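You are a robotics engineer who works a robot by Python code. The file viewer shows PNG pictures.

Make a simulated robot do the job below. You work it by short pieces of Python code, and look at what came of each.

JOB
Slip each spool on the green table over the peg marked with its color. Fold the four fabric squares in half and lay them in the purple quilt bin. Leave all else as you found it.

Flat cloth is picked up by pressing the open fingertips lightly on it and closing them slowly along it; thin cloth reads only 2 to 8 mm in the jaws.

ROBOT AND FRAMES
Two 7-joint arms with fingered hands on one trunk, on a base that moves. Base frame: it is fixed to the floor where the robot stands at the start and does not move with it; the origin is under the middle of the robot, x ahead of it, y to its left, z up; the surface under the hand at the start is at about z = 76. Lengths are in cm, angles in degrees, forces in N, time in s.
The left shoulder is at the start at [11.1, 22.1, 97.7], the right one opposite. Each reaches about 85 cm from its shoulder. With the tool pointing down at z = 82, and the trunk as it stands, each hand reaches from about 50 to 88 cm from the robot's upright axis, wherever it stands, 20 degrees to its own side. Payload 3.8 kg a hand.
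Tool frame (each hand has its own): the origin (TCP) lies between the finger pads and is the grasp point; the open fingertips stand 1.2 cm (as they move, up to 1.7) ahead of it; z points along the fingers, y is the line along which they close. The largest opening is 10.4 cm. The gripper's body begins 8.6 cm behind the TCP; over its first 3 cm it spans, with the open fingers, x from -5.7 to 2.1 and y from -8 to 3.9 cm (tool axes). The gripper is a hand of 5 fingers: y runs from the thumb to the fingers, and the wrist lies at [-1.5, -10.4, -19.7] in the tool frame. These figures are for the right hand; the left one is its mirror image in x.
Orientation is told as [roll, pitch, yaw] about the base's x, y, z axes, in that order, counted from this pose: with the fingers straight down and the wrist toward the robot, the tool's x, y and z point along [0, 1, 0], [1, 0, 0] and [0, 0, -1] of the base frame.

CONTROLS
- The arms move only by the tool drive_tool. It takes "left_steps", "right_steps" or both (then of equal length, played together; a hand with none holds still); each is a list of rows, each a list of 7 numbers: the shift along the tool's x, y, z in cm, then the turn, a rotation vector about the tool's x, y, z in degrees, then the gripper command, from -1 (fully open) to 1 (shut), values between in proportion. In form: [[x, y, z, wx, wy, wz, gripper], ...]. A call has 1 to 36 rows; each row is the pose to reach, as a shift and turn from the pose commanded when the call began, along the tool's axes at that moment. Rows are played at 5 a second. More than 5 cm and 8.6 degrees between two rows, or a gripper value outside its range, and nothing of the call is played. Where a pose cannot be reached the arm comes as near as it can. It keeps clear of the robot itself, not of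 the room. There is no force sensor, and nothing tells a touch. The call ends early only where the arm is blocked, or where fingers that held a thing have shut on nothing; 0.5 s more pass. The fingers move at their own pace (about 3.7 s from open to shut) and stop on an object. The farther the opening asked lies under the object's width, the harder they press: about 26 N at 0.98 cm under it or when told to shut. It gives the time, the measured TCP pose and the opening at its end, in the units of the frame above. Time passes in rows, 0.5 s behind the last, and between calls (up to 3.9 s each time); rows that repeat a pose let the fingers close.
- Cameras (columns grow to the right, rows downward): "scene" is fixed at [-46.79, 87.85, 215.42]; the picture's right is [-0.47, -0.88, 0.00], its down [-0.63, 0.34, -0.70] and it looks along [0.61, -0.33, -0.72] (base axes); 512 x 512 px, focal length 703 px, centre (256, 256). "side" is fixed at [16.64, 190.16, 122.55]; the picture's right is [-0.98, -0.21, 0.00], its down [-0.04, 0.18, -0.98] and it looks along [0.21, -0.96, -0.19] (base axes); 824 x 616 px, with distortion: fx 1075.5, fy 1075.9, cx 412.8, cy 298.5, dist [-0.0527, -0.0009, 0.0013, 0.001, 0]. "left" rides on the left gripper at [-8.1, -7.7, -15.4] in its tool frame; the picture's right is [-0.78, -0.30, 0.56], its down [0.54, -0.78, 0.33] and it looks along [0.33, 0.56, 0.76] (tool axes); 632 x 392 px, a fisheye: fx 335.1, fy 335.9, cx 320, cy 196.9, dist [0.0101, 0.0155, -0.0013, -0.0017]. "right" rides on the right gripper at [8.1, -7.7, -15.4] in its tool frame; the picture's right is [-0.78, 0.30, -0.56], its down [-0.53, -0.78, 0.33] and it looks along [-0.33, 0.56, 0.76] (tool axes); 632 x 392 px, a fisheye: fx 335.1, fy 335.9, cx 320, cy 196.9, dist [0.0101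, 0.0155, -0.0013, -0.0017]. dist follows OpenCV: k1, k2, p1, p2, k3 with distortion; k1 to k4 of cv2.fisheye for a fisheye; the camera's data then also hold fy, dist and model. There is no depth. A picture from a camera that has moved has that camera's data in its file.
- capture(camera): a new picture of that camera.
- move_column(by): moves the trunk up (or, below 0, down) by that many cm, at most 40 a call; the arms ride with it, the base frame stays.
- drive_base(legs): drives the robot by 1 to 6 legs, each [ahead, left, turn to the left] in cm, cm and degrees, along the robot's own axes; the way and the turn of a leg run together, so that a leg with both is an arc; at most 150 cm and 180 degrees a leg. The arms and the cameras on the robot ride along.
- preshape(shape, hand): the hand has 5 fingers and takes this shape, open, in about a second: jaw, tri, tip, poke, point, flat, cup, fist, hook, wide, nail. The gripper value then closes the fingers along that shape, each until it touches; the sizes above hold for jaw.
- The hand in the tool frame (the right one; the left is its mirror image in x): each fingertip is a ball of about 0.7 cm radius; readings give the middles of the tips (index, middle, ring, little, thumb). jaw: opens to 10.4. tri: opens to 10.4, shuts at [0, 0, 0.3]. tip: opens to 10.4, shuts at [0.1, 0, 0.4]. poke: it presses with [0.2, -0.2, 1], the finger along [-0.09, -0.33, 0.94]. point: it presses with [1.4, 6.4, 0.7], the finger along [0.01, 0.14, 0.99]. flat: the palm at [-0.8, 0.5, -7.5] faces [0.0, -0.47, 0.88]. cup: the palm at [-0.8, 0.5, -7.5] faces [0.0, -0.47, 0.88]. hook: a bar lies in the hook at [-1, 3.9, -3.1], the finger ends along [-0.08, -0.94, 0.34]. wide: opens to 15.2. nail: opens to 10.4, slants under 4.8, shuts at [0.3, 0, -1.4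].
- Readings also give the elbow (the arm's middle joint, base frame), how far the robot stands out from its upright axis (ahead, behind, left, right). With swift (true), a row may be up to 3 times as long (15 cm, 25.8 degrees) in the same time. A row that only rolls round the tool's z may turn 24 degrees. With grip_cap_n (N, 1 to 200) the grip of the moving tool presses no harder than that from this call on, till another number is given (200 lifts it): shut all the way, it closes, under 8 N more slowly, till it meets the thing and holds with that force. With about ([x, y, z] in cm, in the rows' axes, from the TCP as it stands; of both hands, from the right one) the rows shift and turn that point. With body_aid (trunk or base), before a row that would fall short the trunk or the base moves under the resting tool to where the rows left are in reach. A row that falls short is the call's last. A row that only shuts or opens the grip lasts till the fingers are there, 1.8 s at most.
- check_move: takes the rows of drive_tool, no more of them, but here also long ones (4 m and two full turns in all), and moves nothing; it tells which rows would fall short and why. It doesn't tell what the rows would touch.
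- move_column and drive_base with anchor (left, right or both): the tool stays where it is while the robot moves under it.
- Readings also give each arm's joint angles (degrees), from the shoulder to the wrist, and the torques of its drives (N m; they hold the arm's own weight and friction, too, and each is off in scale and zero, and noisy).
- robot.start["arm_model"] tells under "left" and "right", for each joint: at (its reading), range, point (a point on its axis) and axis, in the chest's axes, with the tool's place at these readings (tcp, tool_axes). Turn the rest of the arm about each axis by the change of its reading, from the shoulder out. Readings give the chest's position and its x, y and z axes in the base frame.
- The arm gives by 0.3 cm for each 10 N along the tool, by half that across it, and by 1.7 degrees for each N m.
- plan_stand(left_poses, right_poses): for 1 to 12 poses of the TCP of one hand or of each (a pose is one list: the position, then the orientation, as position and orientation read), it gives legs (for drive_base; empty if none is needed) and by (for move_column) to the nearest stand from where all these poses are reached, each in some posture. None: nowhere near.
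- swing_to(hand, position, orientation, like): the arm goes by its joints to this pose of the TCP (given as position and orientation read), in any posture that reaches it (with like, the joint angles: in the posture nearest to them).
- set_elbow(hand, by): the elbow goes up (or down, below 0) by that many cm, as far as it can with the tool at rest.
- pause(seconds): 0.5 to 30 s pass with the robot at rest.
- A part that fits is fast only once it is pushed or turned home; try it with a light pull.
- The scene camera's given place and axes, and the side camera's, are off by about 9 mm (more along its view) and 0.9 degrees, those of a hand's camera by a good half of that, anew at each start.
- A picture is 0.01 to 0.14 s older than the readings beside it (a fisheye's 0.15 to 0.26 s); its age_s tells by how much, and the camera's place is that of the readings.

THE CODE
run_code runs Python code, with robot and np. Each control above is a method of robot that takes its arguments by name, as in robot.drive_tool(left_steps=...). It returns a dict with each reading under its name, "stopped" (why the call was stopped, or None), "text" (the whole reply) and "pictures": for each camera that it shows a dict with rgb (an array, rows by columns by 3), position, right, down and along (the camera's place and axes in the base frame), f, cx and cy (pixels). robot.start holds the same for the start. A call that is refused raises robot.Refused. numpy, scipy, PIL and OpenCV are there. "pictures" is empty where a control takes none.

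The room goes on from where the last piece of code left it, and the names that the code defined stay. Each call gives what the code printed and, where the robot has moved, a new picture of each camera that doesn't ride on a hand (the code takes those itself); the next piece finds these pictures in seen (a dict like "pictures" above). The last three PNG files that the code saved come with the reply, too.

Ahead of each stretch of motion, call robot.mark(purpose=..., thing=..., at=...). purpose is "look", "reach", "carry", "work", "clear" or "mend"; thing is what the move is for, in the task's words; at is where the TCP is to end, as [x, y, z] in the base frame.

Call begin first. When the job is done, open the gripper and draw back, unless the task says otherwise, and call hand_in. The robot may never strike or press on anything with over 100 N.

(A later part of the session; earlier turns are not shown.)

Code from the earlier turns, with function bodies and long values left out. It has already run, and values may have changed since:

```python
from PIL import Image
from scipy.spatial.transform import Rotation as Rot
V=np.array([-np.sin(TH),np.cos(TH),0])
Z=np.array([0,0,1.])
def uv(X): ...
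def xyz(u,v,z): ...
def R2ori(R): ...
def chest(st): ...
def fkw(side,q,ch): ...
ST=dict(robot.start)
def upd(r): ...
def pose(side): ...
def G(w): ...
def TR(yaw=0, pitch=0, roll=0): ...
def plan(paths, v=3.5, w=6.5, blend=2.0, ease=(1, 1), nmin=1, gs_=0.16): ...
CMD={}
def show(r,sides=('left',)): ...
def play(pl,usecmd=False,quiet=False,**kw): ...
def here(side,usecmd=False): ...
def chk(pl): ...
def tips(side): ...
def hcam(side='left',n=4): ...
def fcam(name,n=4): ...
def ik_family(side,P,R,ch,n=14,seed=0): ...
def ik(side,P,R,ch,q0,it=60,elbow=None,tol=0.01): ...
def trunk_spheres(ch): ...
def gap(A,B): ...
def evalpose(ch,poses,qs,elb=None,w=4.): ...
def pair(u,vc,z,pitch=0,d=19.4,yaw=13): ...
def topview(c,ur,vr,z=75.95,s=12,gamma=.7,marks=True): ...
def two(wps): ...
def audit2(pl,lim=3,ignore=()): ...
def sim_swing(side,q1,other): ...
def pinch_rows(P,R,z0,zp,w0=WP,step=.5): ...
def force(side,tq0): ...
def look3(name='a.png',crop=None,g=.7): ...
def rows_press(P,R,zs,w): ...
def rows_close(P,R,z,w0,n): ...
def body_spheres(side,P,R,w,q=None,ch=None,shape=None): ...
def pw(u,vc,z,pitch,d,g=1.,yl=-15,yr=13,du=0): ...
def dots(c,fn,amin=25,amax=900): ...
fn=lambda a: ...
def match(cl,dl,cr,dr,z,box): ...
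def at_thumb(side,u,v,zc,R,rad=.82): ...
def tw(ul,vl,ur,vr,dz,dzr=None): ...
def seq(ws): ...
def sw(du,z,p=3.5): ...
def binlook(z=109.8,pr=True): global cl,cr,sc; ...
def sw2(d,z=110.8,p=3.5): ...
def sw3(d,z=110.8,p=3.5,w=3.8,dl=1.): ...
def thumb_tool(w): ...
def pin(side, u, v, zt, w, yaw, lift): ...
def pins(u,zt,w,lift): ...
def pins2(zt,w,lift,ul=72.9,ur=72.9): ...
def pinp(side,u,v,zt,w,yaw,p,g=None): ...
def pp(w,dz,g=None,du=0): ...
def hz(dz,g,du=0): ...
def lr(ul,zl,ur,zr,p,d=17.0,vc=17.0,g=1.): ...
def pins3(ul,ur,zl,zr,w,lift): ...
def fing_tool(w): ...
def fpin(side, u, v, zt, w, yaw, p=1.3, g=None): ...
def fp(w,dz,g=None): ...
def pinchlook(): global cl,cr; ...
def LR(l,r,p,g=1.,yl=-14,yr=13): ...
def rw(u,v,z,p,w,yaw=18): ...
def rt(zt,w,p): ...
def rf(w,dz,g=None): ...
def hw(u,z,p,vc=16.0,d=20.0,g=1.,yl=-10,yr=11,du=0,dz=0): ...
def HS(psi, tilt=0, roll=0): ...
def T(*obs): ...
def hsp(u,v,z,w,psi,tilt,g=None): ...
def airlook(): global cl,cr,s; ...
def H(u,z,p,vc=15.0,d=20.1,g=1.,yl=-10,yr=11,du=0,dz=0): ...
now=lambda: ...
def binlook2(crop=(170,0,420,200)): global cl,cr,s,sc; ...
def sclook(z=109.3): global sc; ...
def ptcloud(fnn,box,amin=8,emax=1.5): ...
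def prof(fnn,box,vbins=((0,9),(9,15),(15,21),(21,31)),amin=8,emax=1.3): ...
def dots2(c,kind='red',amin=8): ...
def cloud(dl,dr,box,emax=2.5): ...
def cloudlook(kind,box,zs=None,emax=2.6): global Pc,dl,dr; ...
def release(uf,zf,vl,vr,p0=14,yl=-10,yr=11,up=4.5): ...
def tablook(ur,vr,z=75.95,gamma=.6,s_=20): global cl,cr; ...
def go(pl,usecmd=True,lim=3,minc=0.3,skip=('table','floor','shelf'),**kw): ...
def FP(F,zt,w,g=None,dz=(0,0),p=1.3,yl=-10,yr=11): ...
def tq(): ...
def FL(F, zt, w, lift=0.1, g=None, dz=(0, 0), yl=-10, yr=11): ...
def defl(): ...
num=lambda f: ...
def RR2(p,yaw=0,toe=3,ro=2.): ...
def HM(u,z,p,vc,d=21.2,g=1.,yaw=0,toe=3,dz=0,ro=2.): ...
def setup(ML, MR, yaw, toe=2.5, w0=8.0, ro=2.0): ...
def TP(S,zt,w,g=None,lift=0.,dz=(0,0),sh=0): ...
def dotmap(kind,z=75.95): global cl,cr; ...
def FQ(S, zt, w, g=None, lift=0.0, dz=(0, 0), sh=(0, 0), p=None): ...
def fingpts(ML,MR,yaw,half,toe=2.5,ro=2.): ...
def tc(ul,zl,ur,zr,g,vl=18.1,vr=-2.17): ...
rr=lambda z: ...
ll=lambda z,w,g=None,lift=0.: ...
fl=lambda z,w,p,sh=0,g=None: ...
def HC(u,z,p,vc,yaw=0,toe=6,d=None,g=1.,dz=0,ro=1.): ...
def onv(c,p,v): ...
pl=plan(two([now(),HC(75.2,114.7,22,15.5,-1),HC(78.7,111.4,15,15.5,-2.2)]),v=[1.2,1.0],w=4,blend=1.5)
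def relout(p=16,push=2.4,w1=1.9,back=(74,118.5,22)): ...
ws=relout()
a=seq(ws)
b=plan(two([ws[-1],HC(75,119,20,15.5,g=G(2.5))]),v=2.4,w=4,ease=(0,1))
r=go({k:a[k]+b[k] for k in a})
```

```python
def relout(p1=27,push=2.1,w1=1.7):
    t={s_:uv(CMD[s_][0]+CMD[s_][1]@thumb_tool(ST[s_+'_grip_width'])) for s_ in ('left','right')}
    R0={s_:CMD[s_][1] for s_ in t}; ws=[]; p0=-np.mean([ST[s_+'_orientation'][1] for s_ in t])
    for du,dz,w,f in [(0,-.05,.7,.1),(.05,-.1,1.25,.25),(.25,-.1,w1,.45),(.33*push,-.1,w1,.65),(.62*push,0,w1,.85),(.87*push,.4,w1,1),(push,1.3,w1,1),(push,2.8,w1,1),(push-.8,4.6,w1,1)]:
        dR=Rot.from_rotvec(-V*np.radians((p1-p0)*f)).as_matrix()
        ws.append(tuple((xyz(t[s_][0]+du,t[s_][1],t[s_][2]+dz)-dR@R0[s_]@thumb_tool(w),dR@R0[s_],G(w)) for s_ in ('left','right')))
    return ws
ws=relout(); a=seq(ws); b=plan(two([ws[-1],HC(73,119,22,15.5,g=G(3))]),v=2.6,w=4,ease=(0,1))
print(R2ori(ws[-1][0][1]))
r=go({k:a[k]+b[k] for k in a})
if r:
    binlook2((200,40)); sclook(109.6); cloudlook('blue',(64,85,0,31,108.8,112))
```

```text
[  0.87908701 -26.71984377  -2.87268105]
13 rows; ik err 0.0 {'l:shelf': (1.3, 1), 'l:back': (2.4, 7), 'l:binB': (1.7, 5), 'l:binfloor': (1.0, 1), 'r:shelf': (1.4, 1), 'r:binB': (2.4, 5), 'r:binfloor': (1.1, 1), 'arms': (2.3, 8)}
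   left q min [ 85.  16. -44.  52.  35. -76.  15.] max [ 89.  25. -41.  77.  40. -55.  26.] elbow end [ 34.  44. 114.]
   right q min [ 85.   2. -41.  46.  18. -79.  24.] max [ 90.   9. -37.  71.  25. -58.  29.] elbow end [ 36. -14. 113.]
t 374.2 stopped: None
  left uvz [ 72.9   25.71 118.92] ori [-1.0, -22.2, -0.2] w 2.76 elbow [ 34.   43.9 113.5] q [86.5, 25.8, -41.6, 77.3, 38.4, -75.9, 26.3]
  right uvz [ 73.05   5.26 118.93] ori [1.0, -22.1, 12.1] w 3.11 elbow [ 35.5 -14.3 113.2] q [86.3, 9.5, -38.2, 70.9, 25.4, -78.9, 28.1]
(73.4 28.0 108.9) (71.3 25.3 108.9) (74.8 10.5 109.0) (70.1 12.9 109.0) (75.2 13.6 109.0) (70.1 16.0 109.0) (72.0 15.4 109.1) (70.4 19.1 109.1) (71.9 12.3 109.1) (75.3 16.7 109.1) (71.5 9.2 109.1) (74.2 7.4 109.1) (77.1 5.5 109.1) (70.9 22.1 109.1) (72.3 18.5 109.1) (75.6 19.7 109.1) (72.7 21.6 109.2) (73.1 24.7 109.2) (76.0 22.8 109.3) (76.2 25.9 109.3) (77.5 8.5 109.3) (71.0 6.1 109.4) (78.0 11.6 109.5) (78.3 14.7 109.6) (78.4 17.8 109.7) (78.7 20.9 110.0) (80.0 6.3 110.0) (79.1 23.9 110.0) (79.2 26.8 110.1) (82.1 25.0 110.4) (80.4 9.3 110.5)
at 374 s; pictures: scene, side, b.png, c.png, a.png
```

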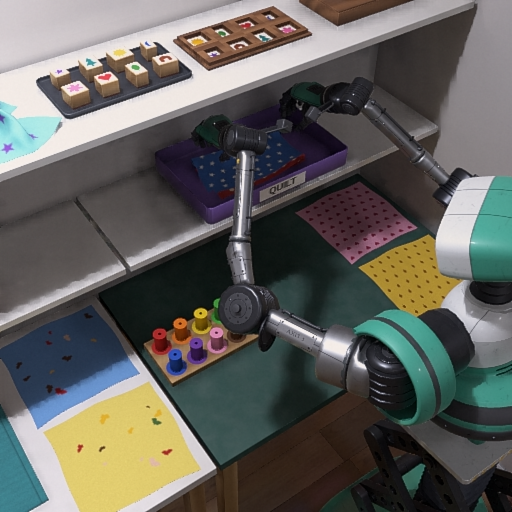

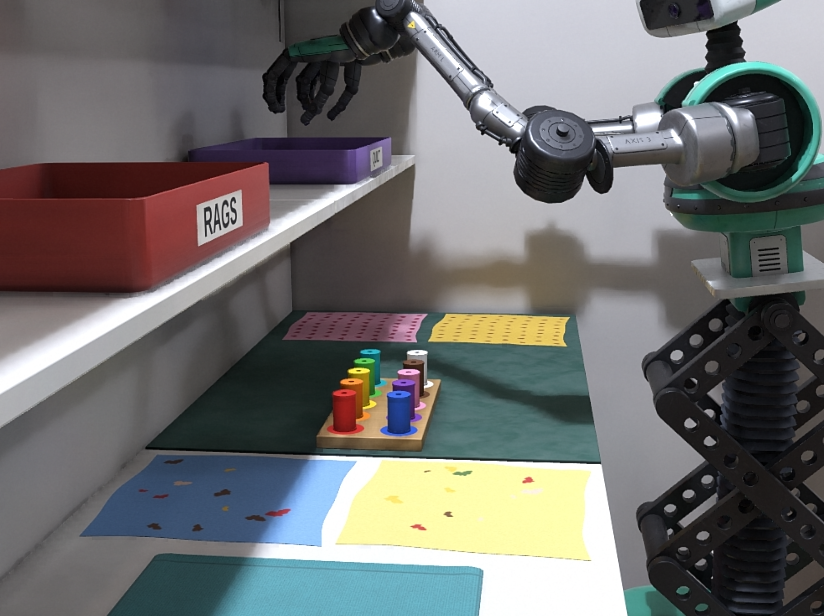

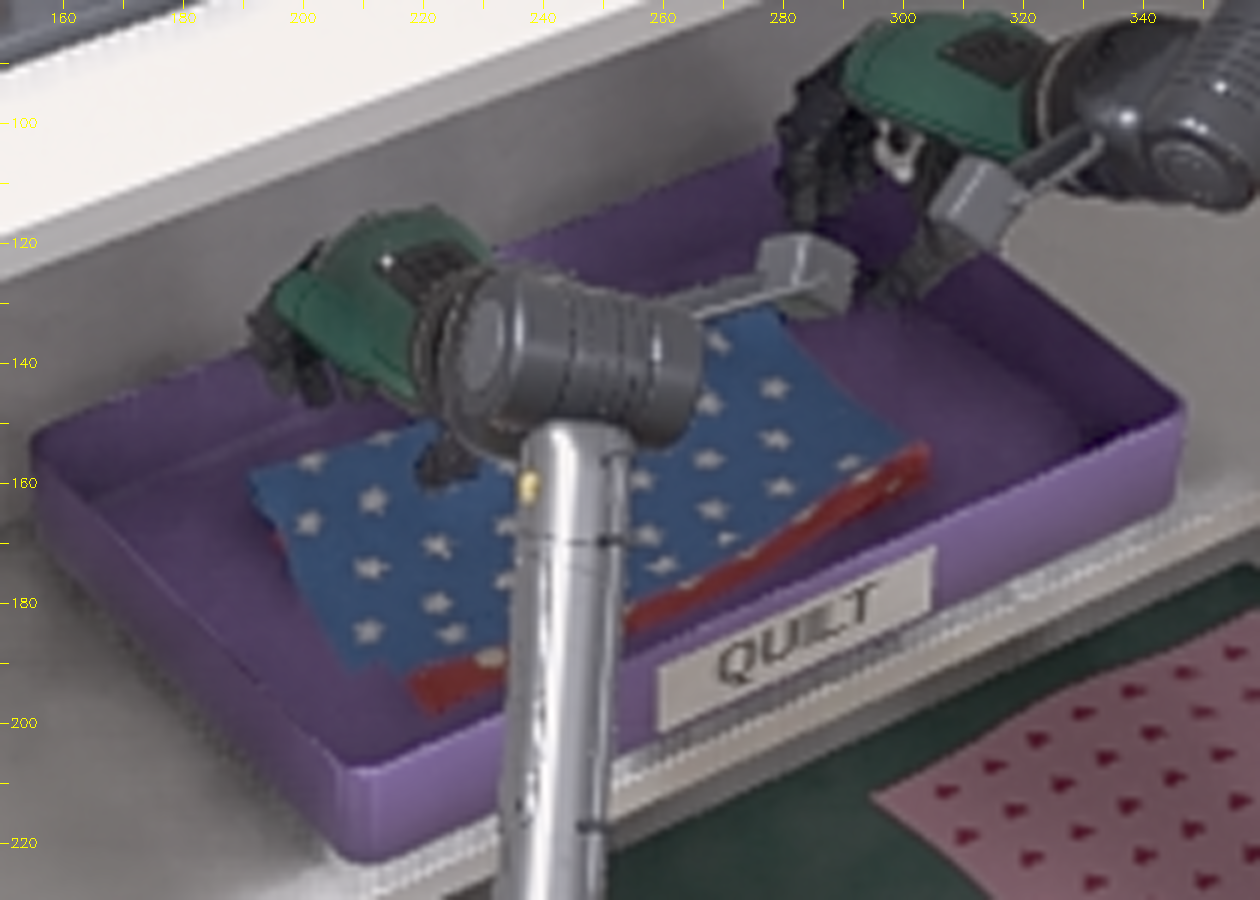

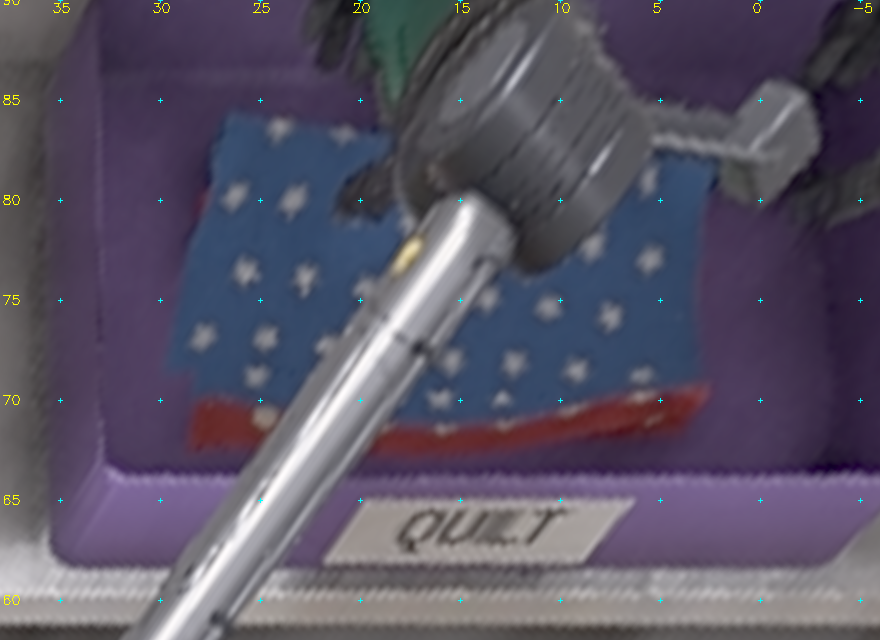

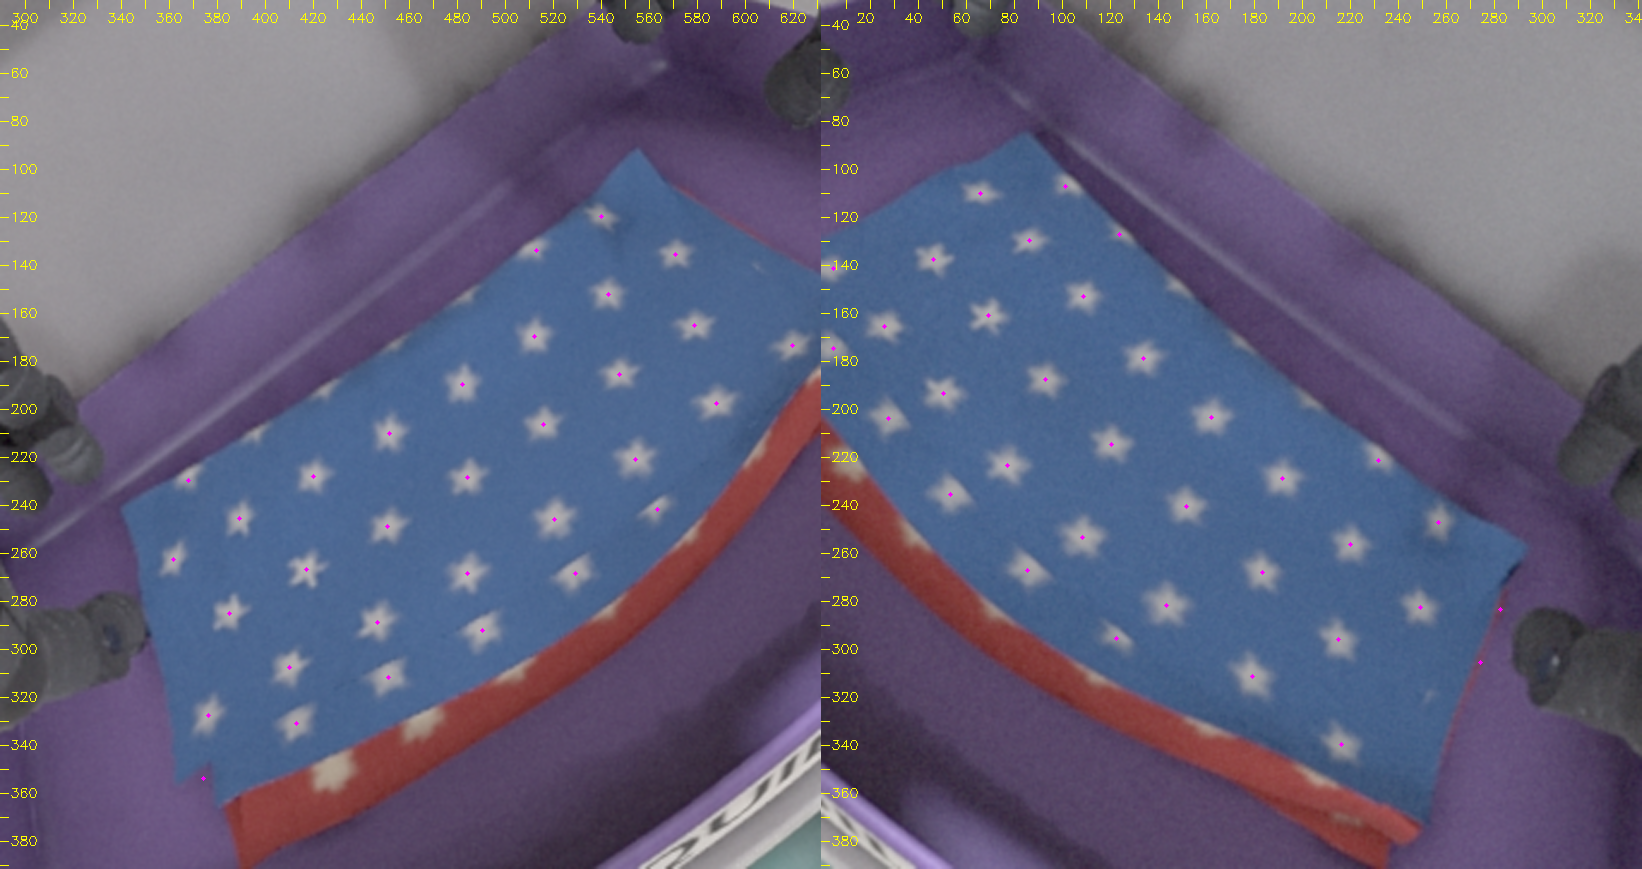

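```python
sc=fcam('scene',8); s=fcam('side',6)
Image.fromarray(np.hstack([topview(c,(24,90),(-38,30),s=12,gamma=.6) for c in (sc,s)])).save('a.png')
print(uv(ST['chest_position']) if 'chest_position' in ST else [k for k in ST if 'chest' in k])
def TH(side,u,v,zt,w,yaw,p,ro=0,g=None):
    R=TR(yaw,p,ro); return (xyz(u,v,zt)-R@thumb_tool(w),R,G(w) if g is None else g)
g8=G(8)
wl=[here('left',True),(xyz(62,25,119),TR(-8,24),G(4.5)),(xyz(53,23,116),TR(-12,26),G(6)),(xyz(50,10,98),TR(-18,14),G(7.5)),TH('left',42.4,-7,82,8,-20,5),TH('left',42.35,-8.5,77.4,8,-20,4)]
pl=plan({'left':wl},v=[3,3.5,4,3.5,1.5],w=6); audit2(pl,4); print(chk(pl)[:200])
```

```text
['chest position', 'chest axes']
24 rows; ik err 0.0 {'l:table': (0.9, 23), 'l:binF': (3.3, 3), 'arms': (2.9, 0)}
   left q min [ 53.  -6. -79.  79.   8. -91.  28.] max [ 85.  44. -35. 131.  42. -73.  63.] elbow end [28. 27. 97.]
every row is in reach
at 374 s; pictures: scene, side, a.png
```

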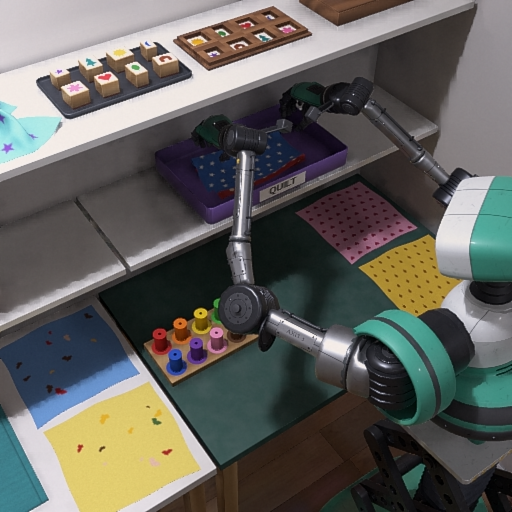

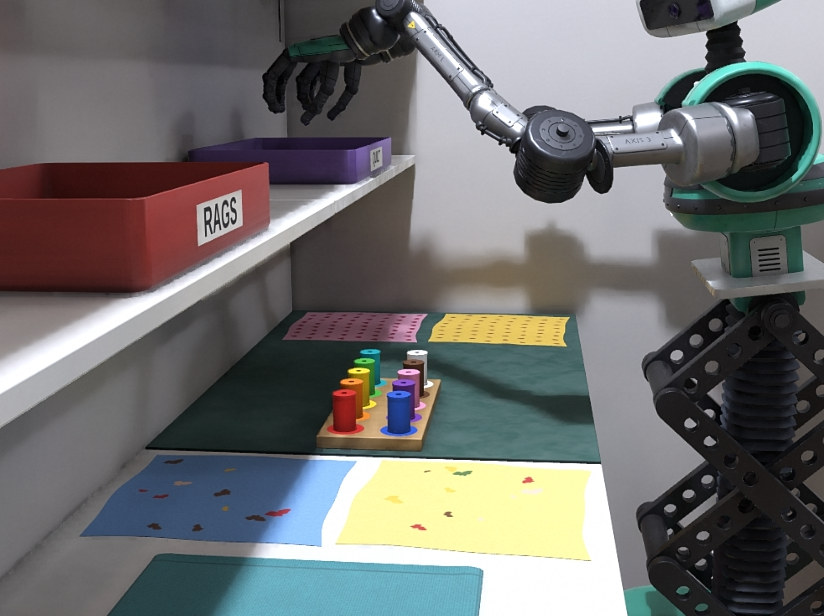

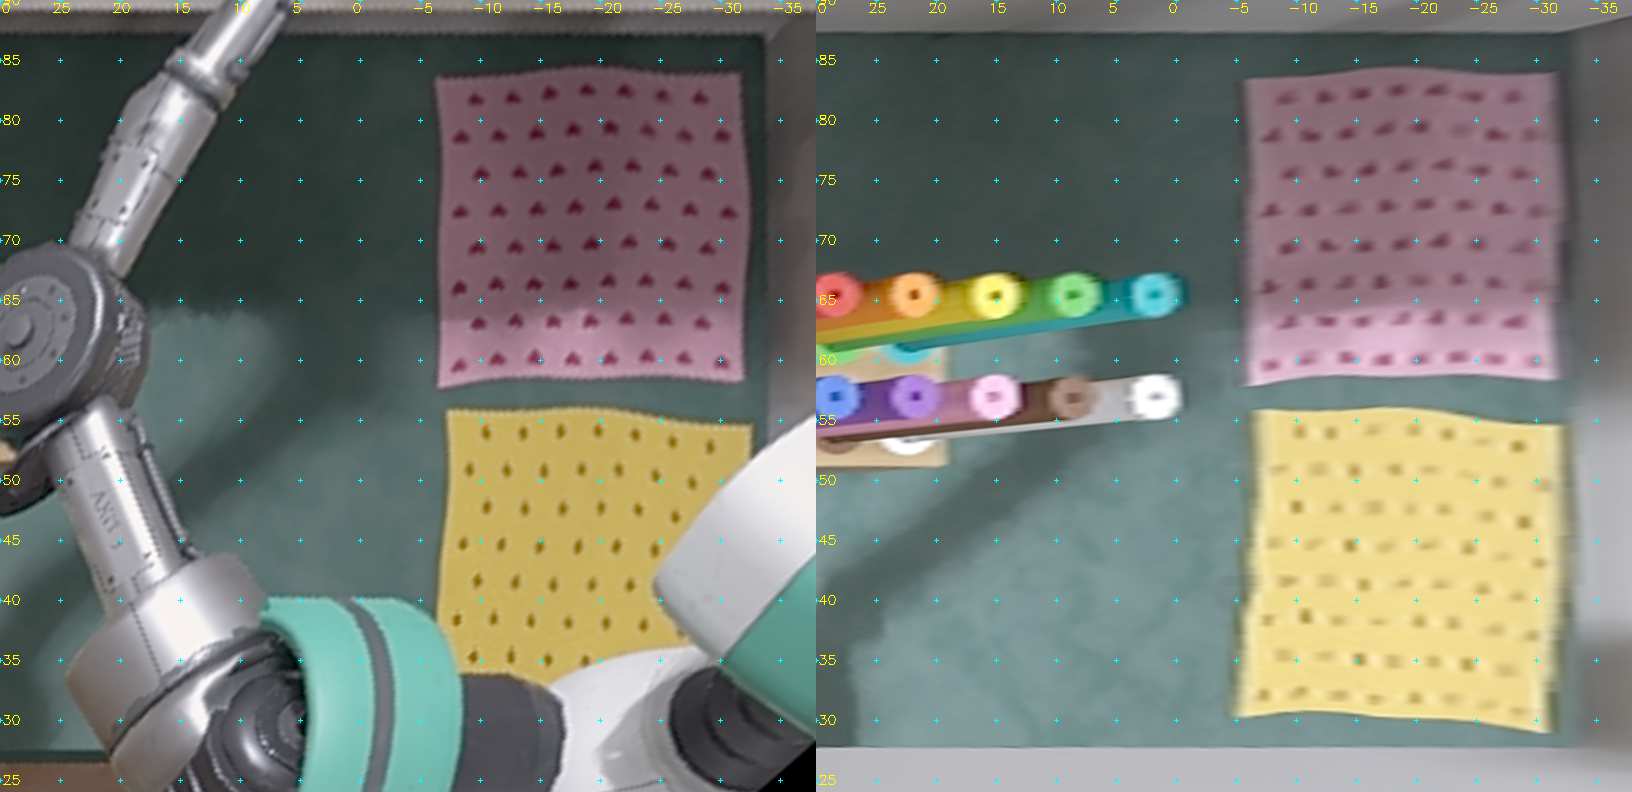

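```python
def swivel(side,q=None):
    pts=fkw(side,ST[side+'_joint angles'] if q is None else q,chest(ST))[2]; S_,E,W=pts[1],pts[3],pts[5]; a=(W-S_)/np.linalg.norm(W-S_)
    c=S_+a*((E-S_)@a); r_=E-c; dn=-Z+a*a[2]; dn/=np.linalg.norm(dn)
    return round(np.degrees(np.arccos(r_@dn/np.linalg.norm(r_))),1),round(np.linalg.norm(r_),1),round((c+dn*np.linalg.norm(r_))[2]-E[2],1)
print(swivel('right'),swivel('left'))
wr=[here('right',True),(xyz(62,4.5,119),TR(6,24),G(4.5)),(xyz(54,3,116),TR(6,27),G(6)),(xyz(50,1,98),TR(4,14),G(7.5)),(xyz(44,-2,82),TR(0,2,2),G(8)),(xyz(44,-2,77),TR(0,1,2),G(8))]
pr=plan({'right':wr},v=3.5,w=6); audit2(pr,4)
q0=ST['right_joint angles']; E=fkw('right',q0,chest(ST))[2][3]
q1,e=ik('right',*pose('right'),chest(ST),q0,it=90,elbow=E+6*V-4*Z); print(swivel('right',q1),q1.round(),uv(fkw('right',q1,chest(ST))[2][3]-E).round(1))
ST['right_joint angles']=list(q1); audit2(pr,4); ST['right_joint angles']=q0
```

```text
(np.float64(41.7), np.float64(15.5), np.float64(-3.7)) (np.float64(48.8), np.float64(17.0), np.float64(-5.5))
19 rows; ik err 0.0 {'r:table': (0.1, 18), 'r:wall': (-2.7, 16), 'r:binF': (3.2, 2), 'arms': (3.1, 0)}
   right q min [  20.   11.  -46.   77.    9. -101.   30.] max [ 85.  46. -36. 134.  25. -74.  59.] elbow end [ 13. -30.  95.]
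(np.float64(15.9), np.float64(15.5), np.float64(-0.6)) [ 79.  -4. -17.  71.   6. -83.  14.] [-0.5  6.2 -3.1]
19 rows; ik err 0.0 {'r:table': (0.1, 18), 'r:binF': (3.2, 2), 'arms': (3.1, 0)}
   right q min [  -1.   -4.  -24.   77.   -2. -107.   15.] max [ 77.  19. -18. 134.   5. -75.  30.] elbow end [  5. -19.  88.]
at 374 s; pictures: none, as the robot has not moved
```

```python
robot.mark(purpose='reach',thing='yellow fabric square',at=list(TH('left',42.4,-9,76.4,8,-20,4)[0]))
r=upd(robot.set_elbow(hand='right',by=-2.9)); print(swivel('right'),uv(ST['right_position']).round(2),uv(CMD['right'][0]).round(2))
CMD['right']=pose('right'); CMD['left']=pose('left')
wl=[here('left'),(xyz(62,25.3,119),TR(-8,24),G(4.5)),(xyz(53,24,116),TR(-12,26),G(6)),(xyz(50,11,98),TR(-18,14),G(7.5)),TH('left',42.4,-7.5,82,8,-20,5),TH('left',42.4,-9,78.0,8,-20,4)]
wr=[here('right'),(xyz(62,4.5,119),TR(6,24),G(4.5)),(xyz(56,2,118.5),TR(6,28),G(6)),(xyz(55,1,118.5),TR(6,30),G(7.5)),(xyz(55,1,118.5),TR(6,30),g8),(xyz(55,1,118.5),TR(6,30),g8)]
pl=plan({'left':wl,'right':wr},v=[3,3.5,4,3.5,1.8],w=6)
r=go(pl)
if r:
    cl=hcam('left',5); Image.fromarray(topview(cl,(26,62),(-36,2),s=20)).save('a.png'); print(uv(tips('left')).round(2))
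```

```text
(np.float64(23.7), np.float64(15.5), np.float64(-1.2)) [ 73.01   5.23 118.96] [ 73.    5.3 119. ]
23 rows; ik err 0.0 {'l:table': (1.5, 22), 'arms': (-2.9, 19)}
   left q min [ 53.  -7. -78.  79.   8. -90.  28.] max [ 85.  46. -33. 131.  43. -74.  63.] elbow end [28. 27. 97.]
   right q min [  59.    1.  -24.   76.   10. -105.   19.] max [ 79.  11. -22. 125.  12. -85.  24.] elbow end [ 31. -16. 101.]
NOT PLAYED: close {'arms': (-2.9, 19)}
at 375 s; pictures: scene, side
```

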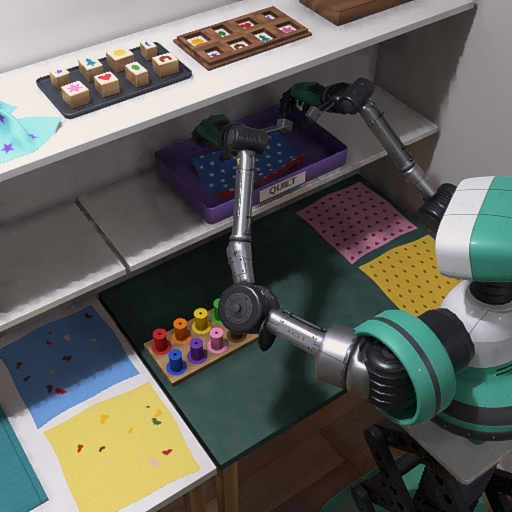

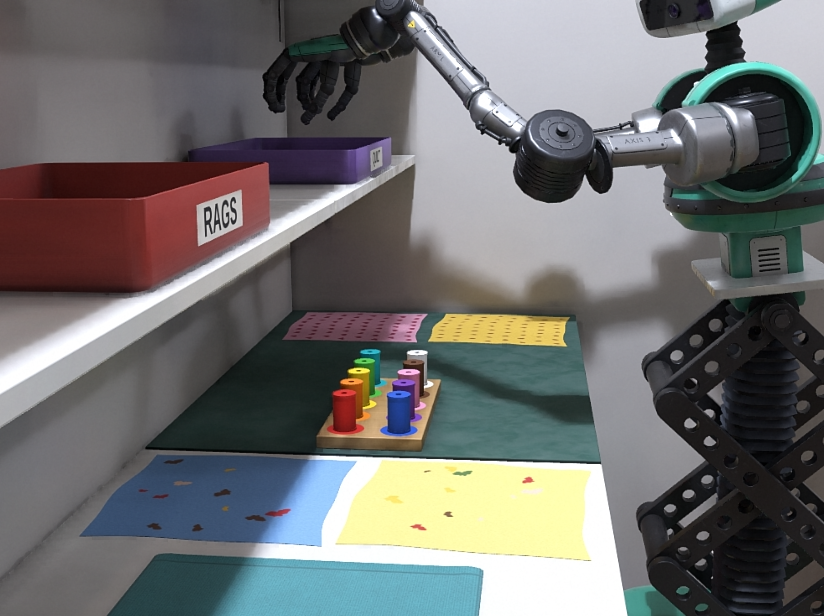

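```python
pl=plan({'left':wl},v=[3,3.5,4,3.5,1.8],w=6)
r=go(pl,lim=5)
if r:
    cl=hcam('left',5); Image.fromarray(topview(cl,(26,62),(-36,2),s=20)).save('a.png'); print(uv(tips('left')).round(2))
```

```text
23 rows; ik err 0.0 {'l:shelf': (4.1, 9), 'l:table': (1.5, 22), 'l:binF': (3.3, 2), 'arms': (0.2, 16)}
   left q min [ 53.  -7. -78.  79.   8. -90.  28.] max [ 85.  46. -33. 131.  43. -74.  63.] elbow end [28. 27. 97.]
NOT PLAYED: close {'arms': (0.2, 16)}
at 375 s; pictures: scene, side
```

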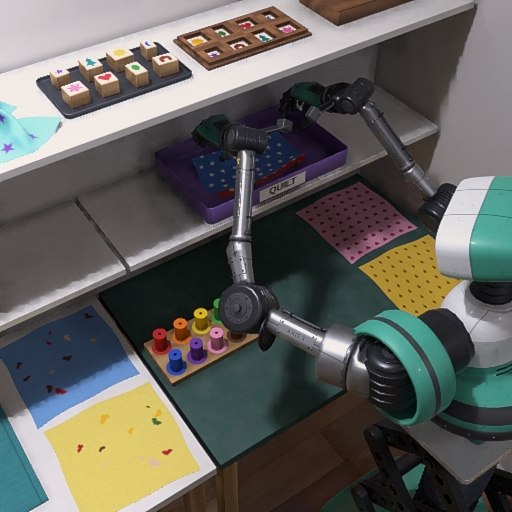

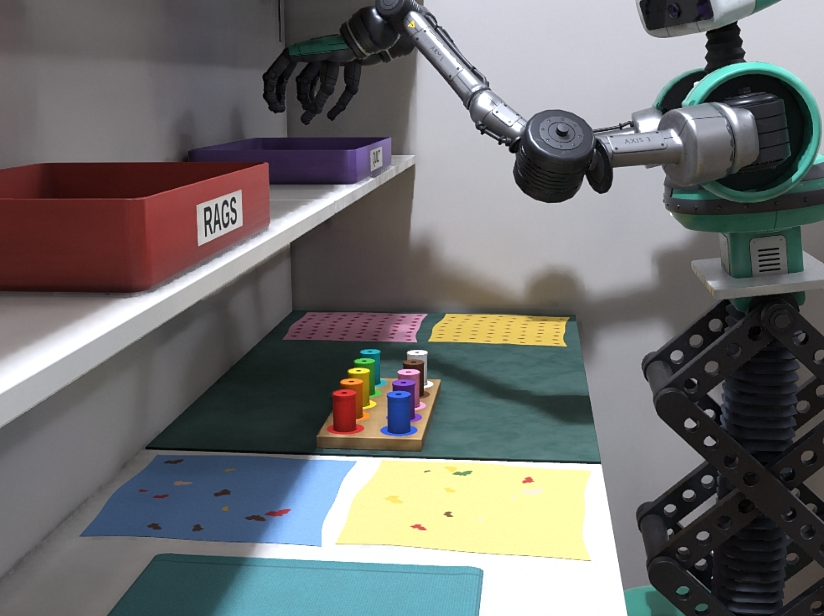

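```python
wl=[here('left'),(xyz(62,25.3,119),TR(-8,24),G(4.5)),(xyz(53,24,116),TR(-12,26),G(6)),(xyz(49,17,92),TR(-22,12),G(7.5)),TH('left',42.6,-2,80.5,8,-30,6),TH('left',42.4,-9,78.0,8,-30,5)]
pl=plan({'left':wl},v=[3,3.5,4,3.8,2.0],w=6)
r=go(pl,lim=5)
if r:
    cl=hcam('left',5); Image.fromarray(topview(cl,(26,62),(-36,2),s=20)).save('a.png'); print(uv(tips('left')).round(2))
```

```text
24 rows; ik err 0.0 {'l:shelf': (4.2, 8), 'l:table': (1.5, 23), 'l:binF': (3.3, 2), 'arms': (3.0, 0)}
   left q min [ 46.  -6. -74.  80.   8. -89.  28.] max [ 85.  48. -33. 134.  43. -68.  50.] elbow end [27. 27. 95.]
t 380.5 stopped: None
  left uvz [ 46.59 -11.34  78.72] ori [0.2, -5.0, -23.7] w 8.2 elbow [28.3 27.7 97. ] q [53.8, -4.7, -78.4, 80.1, 11.7, -67.9, 54.2]
[[ 50.33 -14.24  78.74]
 [ 51.11 -12.67  78.64]
 [ 51.93 -11.28  79.05]
 [ 52.51 -10.01  80.57]
 [ 42.44  -9.03  77.94]]
at 380 s; pictures: scene, side, a.png
```

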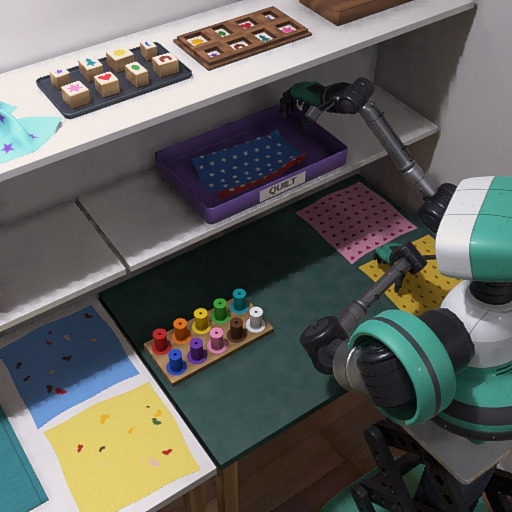

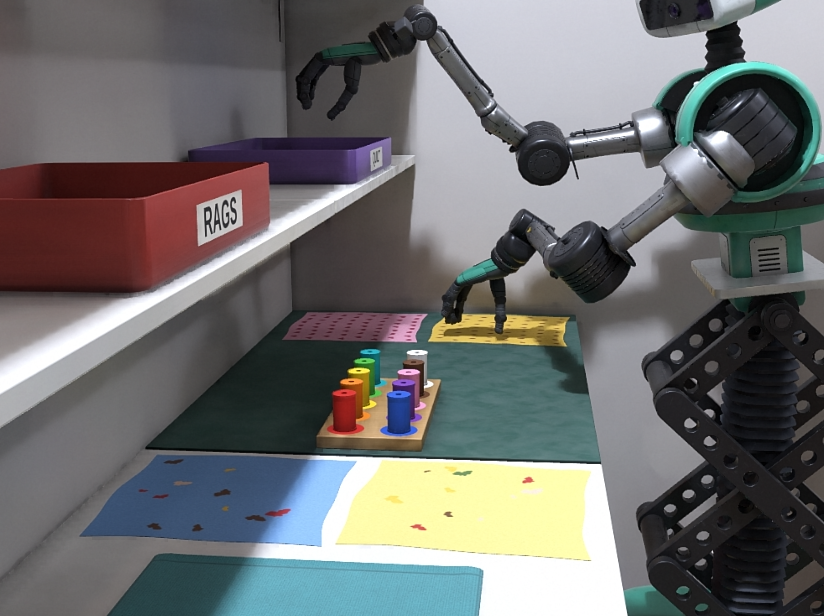

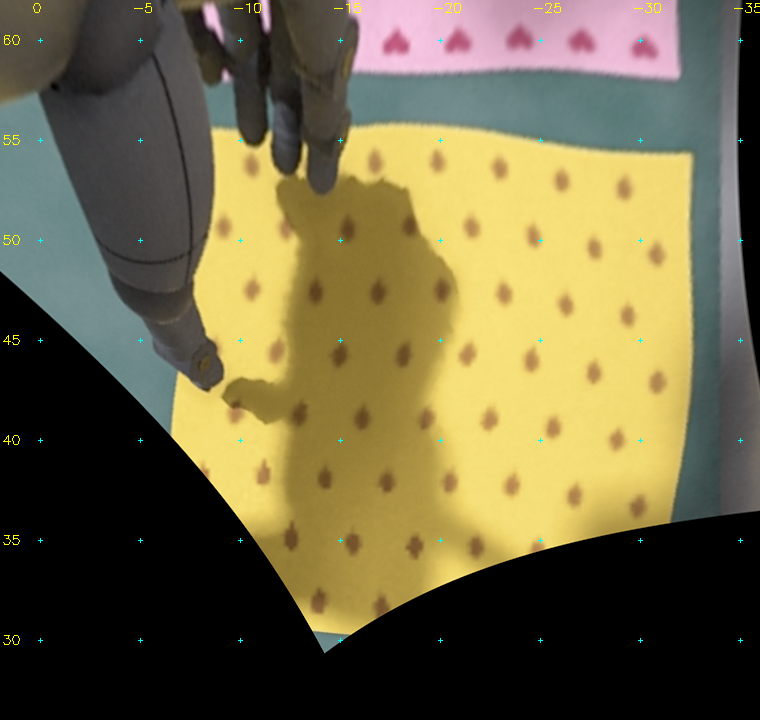

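```python
robot.mark(purpose='work',thing='yellow fabric square',at=list(TH('left',43.6,17.5,76.4,8,-20,5)[0]))
r=go({'left':[TH('left',42.45,-9,z,8,-30,5) for z in (77.4,76.85,76.4)]}); defl()
r=play({'left':[TH('left',42.45+.045*d,-9+d,76.4,8,-30,5) for d in (.3,.9,1.8,2.9,4.0,5.0)]},usecmd=True); defl()
cl=hcam('left',5); Image.fromarray(topview(cl,(26,62),(-36,2),s=20)).save('a.png')
```

```text
3 rows; ik err 0.0 {'l:table': (-0.1, 2)}
   left q min [ 53.  -5. -79.  78.  11. -67.  54.] max [ 53.  -5. -79.  79.  11. -65.  55.] elbow end [28. 28. 97.]
t 381.5 stopped: None
  left uvz [ 46.63 -11.4   77.33] ori [0.2, -4.8, -23.8] w 8.2 elbow [29.4 27.8 98.2] q [57.6, -4.4, -83.8, 77.8, 14.8, -65.0, 58.8]
left defl 0.23 w 8.2 [[50.37, -14.31, 77.33], [51.15, -12.74, 77.24], [42.55, -8.93, 76.62]]
right defl 0.05 w 3.11 [[74.96, 6.18, 119.48], [75.25, 4.37, 119.44], [70.94, 5.04, 117.85]]
t 383.2 stopped: None
  left uvz [46.77 -6.52 77.3 ] ori [0.0, -4.7, -23.5] w 8.13 elbow [30.3 32.9 98.6] q [59.7, 5.6, -86.0, 88.3, 17.1, -65.2, 61.2]
left defl 0.2 w 8.13 [[50.52, -9.42, 77.29], [51.3, -7.84, 77.2], [42.53, -4.08, 76.66]]
right defl 0.02 w 3.11 [[75.01, 6.16, 119.45], [75.29, 4.35, 119.41], [70.99, 5.02, 117.82]]
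at 383 s; pictures: scene, side, a.png
```

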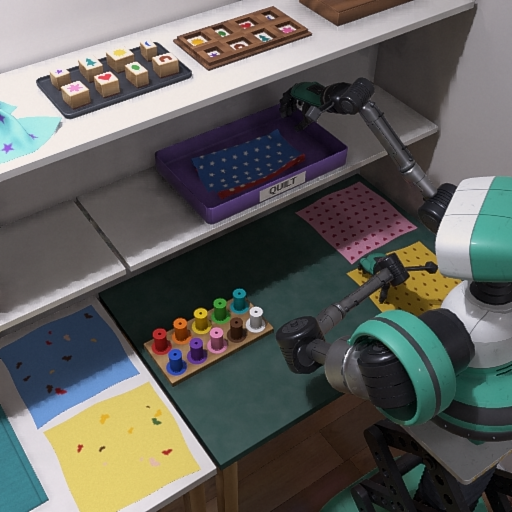

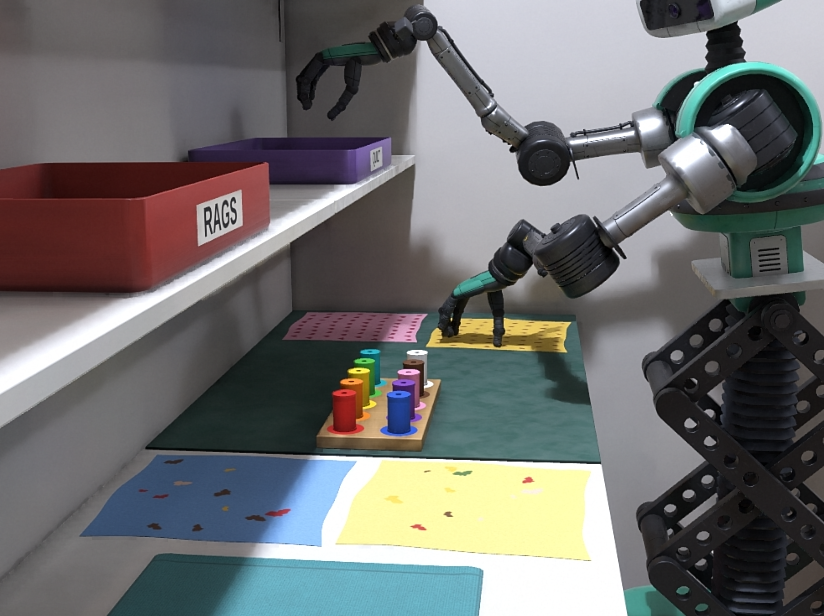

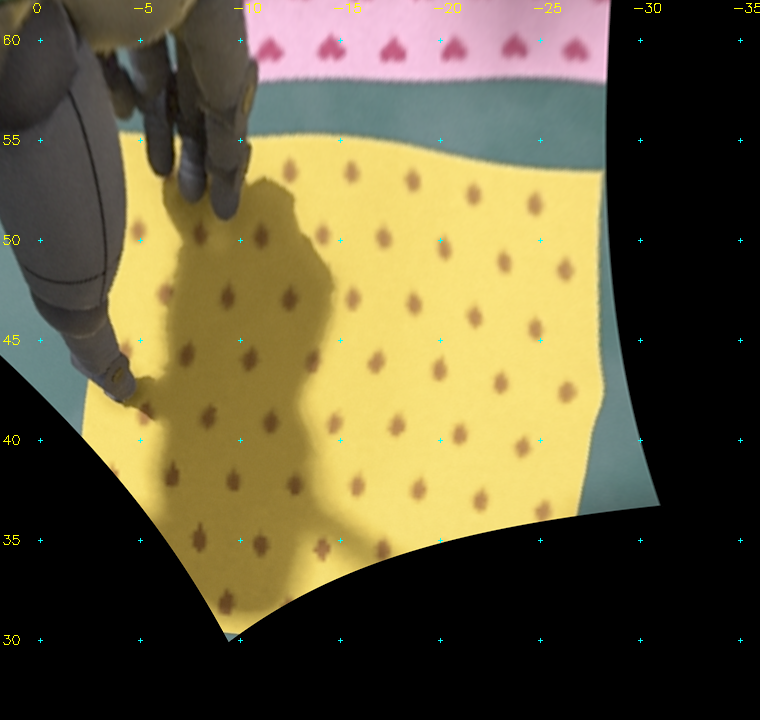

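```python
wl=[here('left',True),TH('left',42.75,3,76.42,8,-24,5),TH('left',42.85,10,76.42,8,-17,4.5),TH('left',42.95,18.2,76.42,8,-10,4)]
wr=[here('right',True),(xyz(64,4.5,119),TR(6,24),G(4.5)),(xyz(54.5,0,117.5),TR(5,28),G(6)),(xyz(50,-4,102),TR(3,18),g8)]
a=plan({'left':wl,'right':wr},v=[1.8,1.8,2.4],w=5,blend=1.5)
# per-hand speeds: left 1.6 cm a row at most, right as needed
aL=plan({'left':wl},v=1.6,w=5,blend=1.5); aR=plan({'right':wr},v=3.5,w=5,blend=3,nmin=len(aL['left']),ease=(1,0))
n=len(aR['right']); aL=plan({'left':wl},v=1.6,w=5,blend=1.5,nmin=n)
e=HM(42.6,79.8,1,7.7,21.2,g8,-3)
bR=plan({'right':[wr[-1],(xyz(44.5,-4,87),TR(1,6,1),g8),e[1]]},v=[3.5,2.2],w=5,ease=(0,1))
bL=plan({'left':[wl[-1],TH('left',42.95,18.2,78.3,8,-9,3.5),e[0]]},v=[.8,1.2],w=4,blend=1,nmin=len(bR['right']))
bR=plan({'right':[wr[-1],(xyz(44.5,-4,87),TR(1,6,1),g8),e[1]]},v=[3.5,2.2],w=5,ease=(0,1),nmin=len(bL['left']))
pl={'left':aL['left']+bL['left'],'right':aR['right']+bR['right']}
r=go(pl)
if r: tablook((26,60),(-8,26),s_=16)
```

```text
26 rows; ik err 0.0 {'l:table': (-0.1, 16), 'r:table': (2.9, 25), 'arms': (2.1, 25)}
   left q min [ 53.   7. -86.  90.  14. -76.  62.] max [ 59.  48. -79. 127.  17. -65.  77.] elbow end [ 23.  53. 102.]
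   right q min [  -1.    1.  -24.   75.    1. -106.   19.] max [ 79.  26. -17. 139.  12. -80.  34.] elbow end [  5. -23.  89.]
time_s: 388.6
left_position: [42.75, 22.58, 79.43]
left_orientation: [-1.0, -1.9, -1.3]
left_grip_width: 8.06
left_shape: jaw
left_fingertips: [[-0.67, 4.67, 0.39], [1.08, 4.56, 0.48], [2.7, 4.62, 0.08], [4.1, 4.63, -1.44], [0.08, -4.67, 0.34]]
left_joint angles: [54.8, 46.8, -80.2, 124.0, 17.3, -74.1, 74.9]
left_joint torques: [13.88, 1.23, 4.88, 5.7, -0.49, 0.2, 0.05]
left_elbow: [18.1, 54.51, 101.8]
right_position: [43.4, 1.24, 83.81]
right_orientation: [1.6, -3.8, 6.2]
right_grip_width: 7.81
right_shape: jaw
right_fingertips: [[0.58, 4.72, 0.35], [-1.16, 4.69, 0.33], [-2.73, 4.82, -0.02], 
t 388.6 stopped: stopped in row 25 (right hand): the arm was blocked; the commanded pose is now the measured one
  left uvz [44.88 17.99 79.43] ori [-1.0, -1.9, -1.3] w 8.06 elbow [ 23.7  52.3 101.8] q [54.8, 46.8, -80.2, 124.0, 17.3, -74.1, 74.9]
  right uvz [43.29 -3.3  83.81] ori [1.6, -3.8, 6.2] w 7.81 elbow [ 10.8 -29.4  93.8] q [12.0, 41.7, -32.0, 135.8, 9.6, -82.3, 49.6]
at 389 s; pictures: scene, side, a.png, b.png
```

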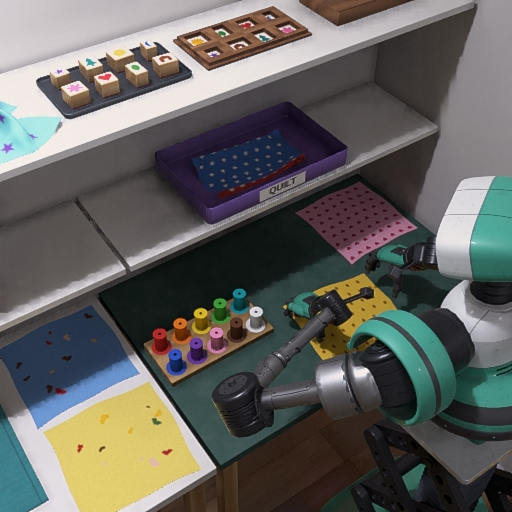

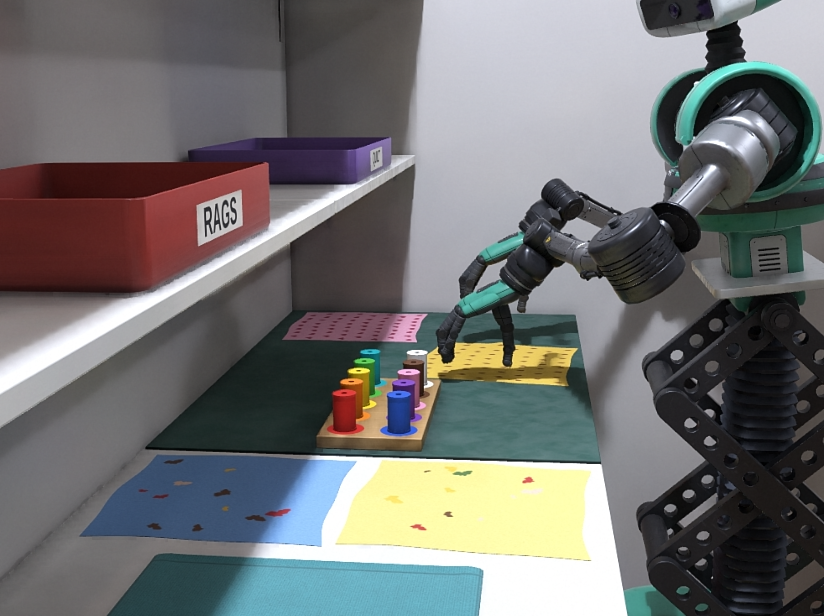

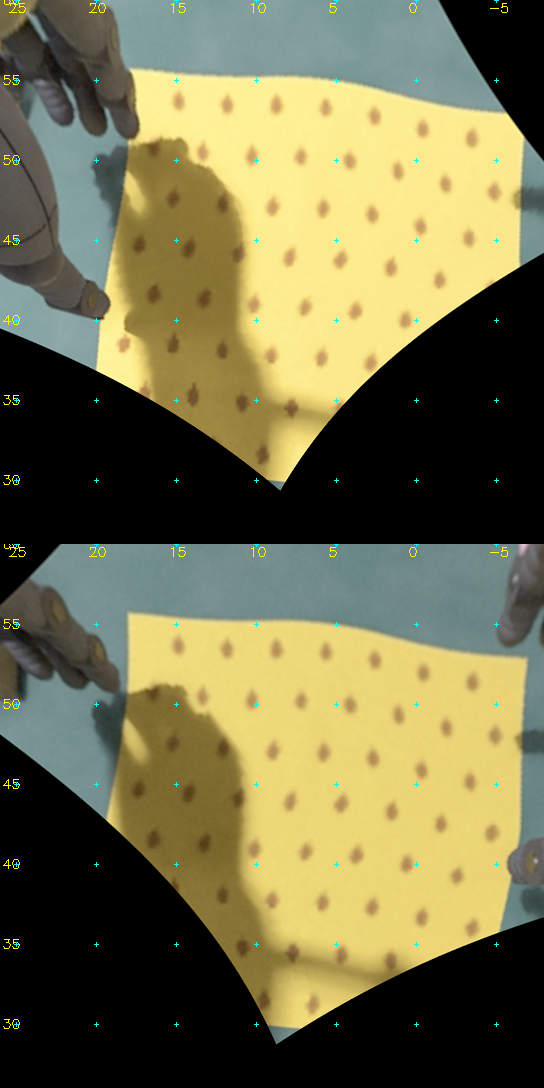

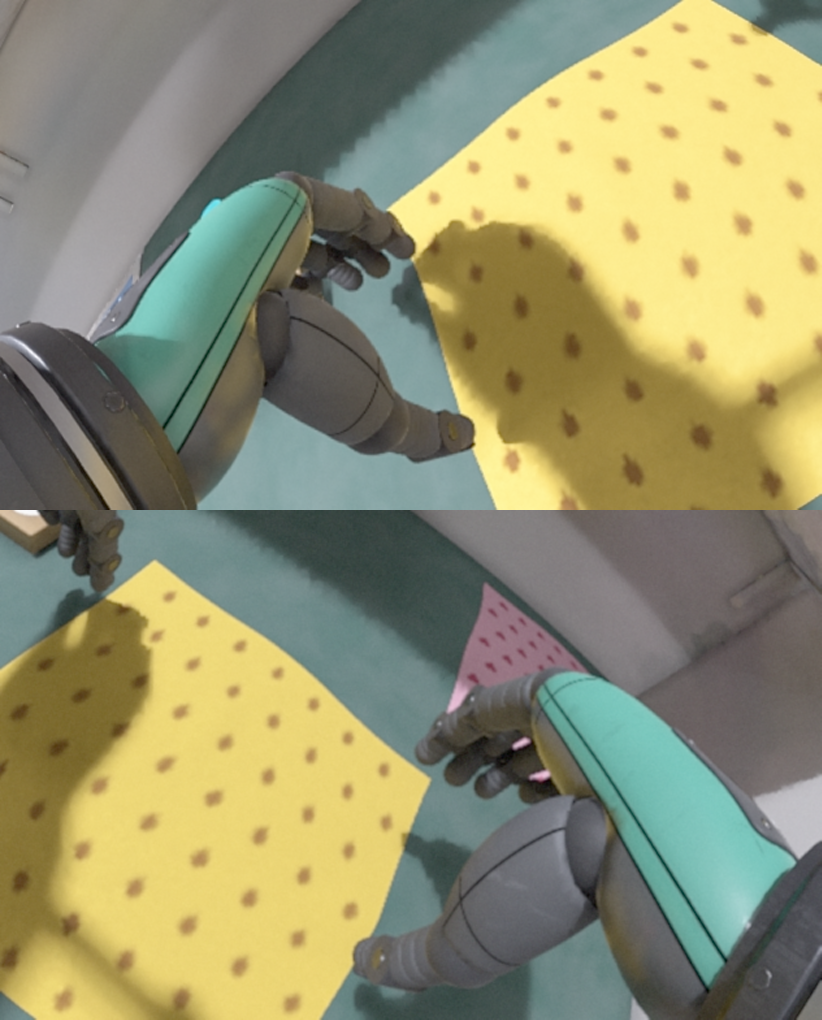

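```python
robot.mark(purpose='mend',thing='yellow fabric square',at=list(pose('right')[0]))
r=upd(robot.drive_base(legs=[[0,9,0]],anchor='both')); print(r['stopped']); show(r,('left','right'))
print({k:ST[k] for k in ST if 'base' in k or 'chest' in k}); print(swivel('right'),swivel('left'))
CMD['left']=pose('left'); CMD['right']=pose('right')
tablook((26,60),(-10,24),s_=16)
```

```text
None
t 391.3 stopped: None
  left uvz [44.89 17.74 79.48] ori [-0.9, -2.0, -1.3] w 8.06 elbow [27.6 53.2 98.9] q [56.0, 28.9, -81.9, 114.9, 14.6, -82.7, 77.2]
  right uvz [43.25 -3.58 83.86] ori [1.6, -3.8, 6.1] w 7.81 elbow [  6.4 -26.8 100.1] q [-2.9, 58.2, -12.5, 136.8, 23.7, -68.0, 48.3]
{'chest position': [0.75, 20.01, 116.77], 'chest axes': [[0.9877, 0.0957, -0.1239], [-0.0965, 0.9953, -0.0002], [0.1233, 0.0122, 0.9923]]}
(np.float64(62.2), np.float64(27.5), np.float64(-12.9)) (np.float64(62.6), np.float64(24.4), np.float64(-11.7))
at 391 s; pictures: scene, side, a.png, b.png
```

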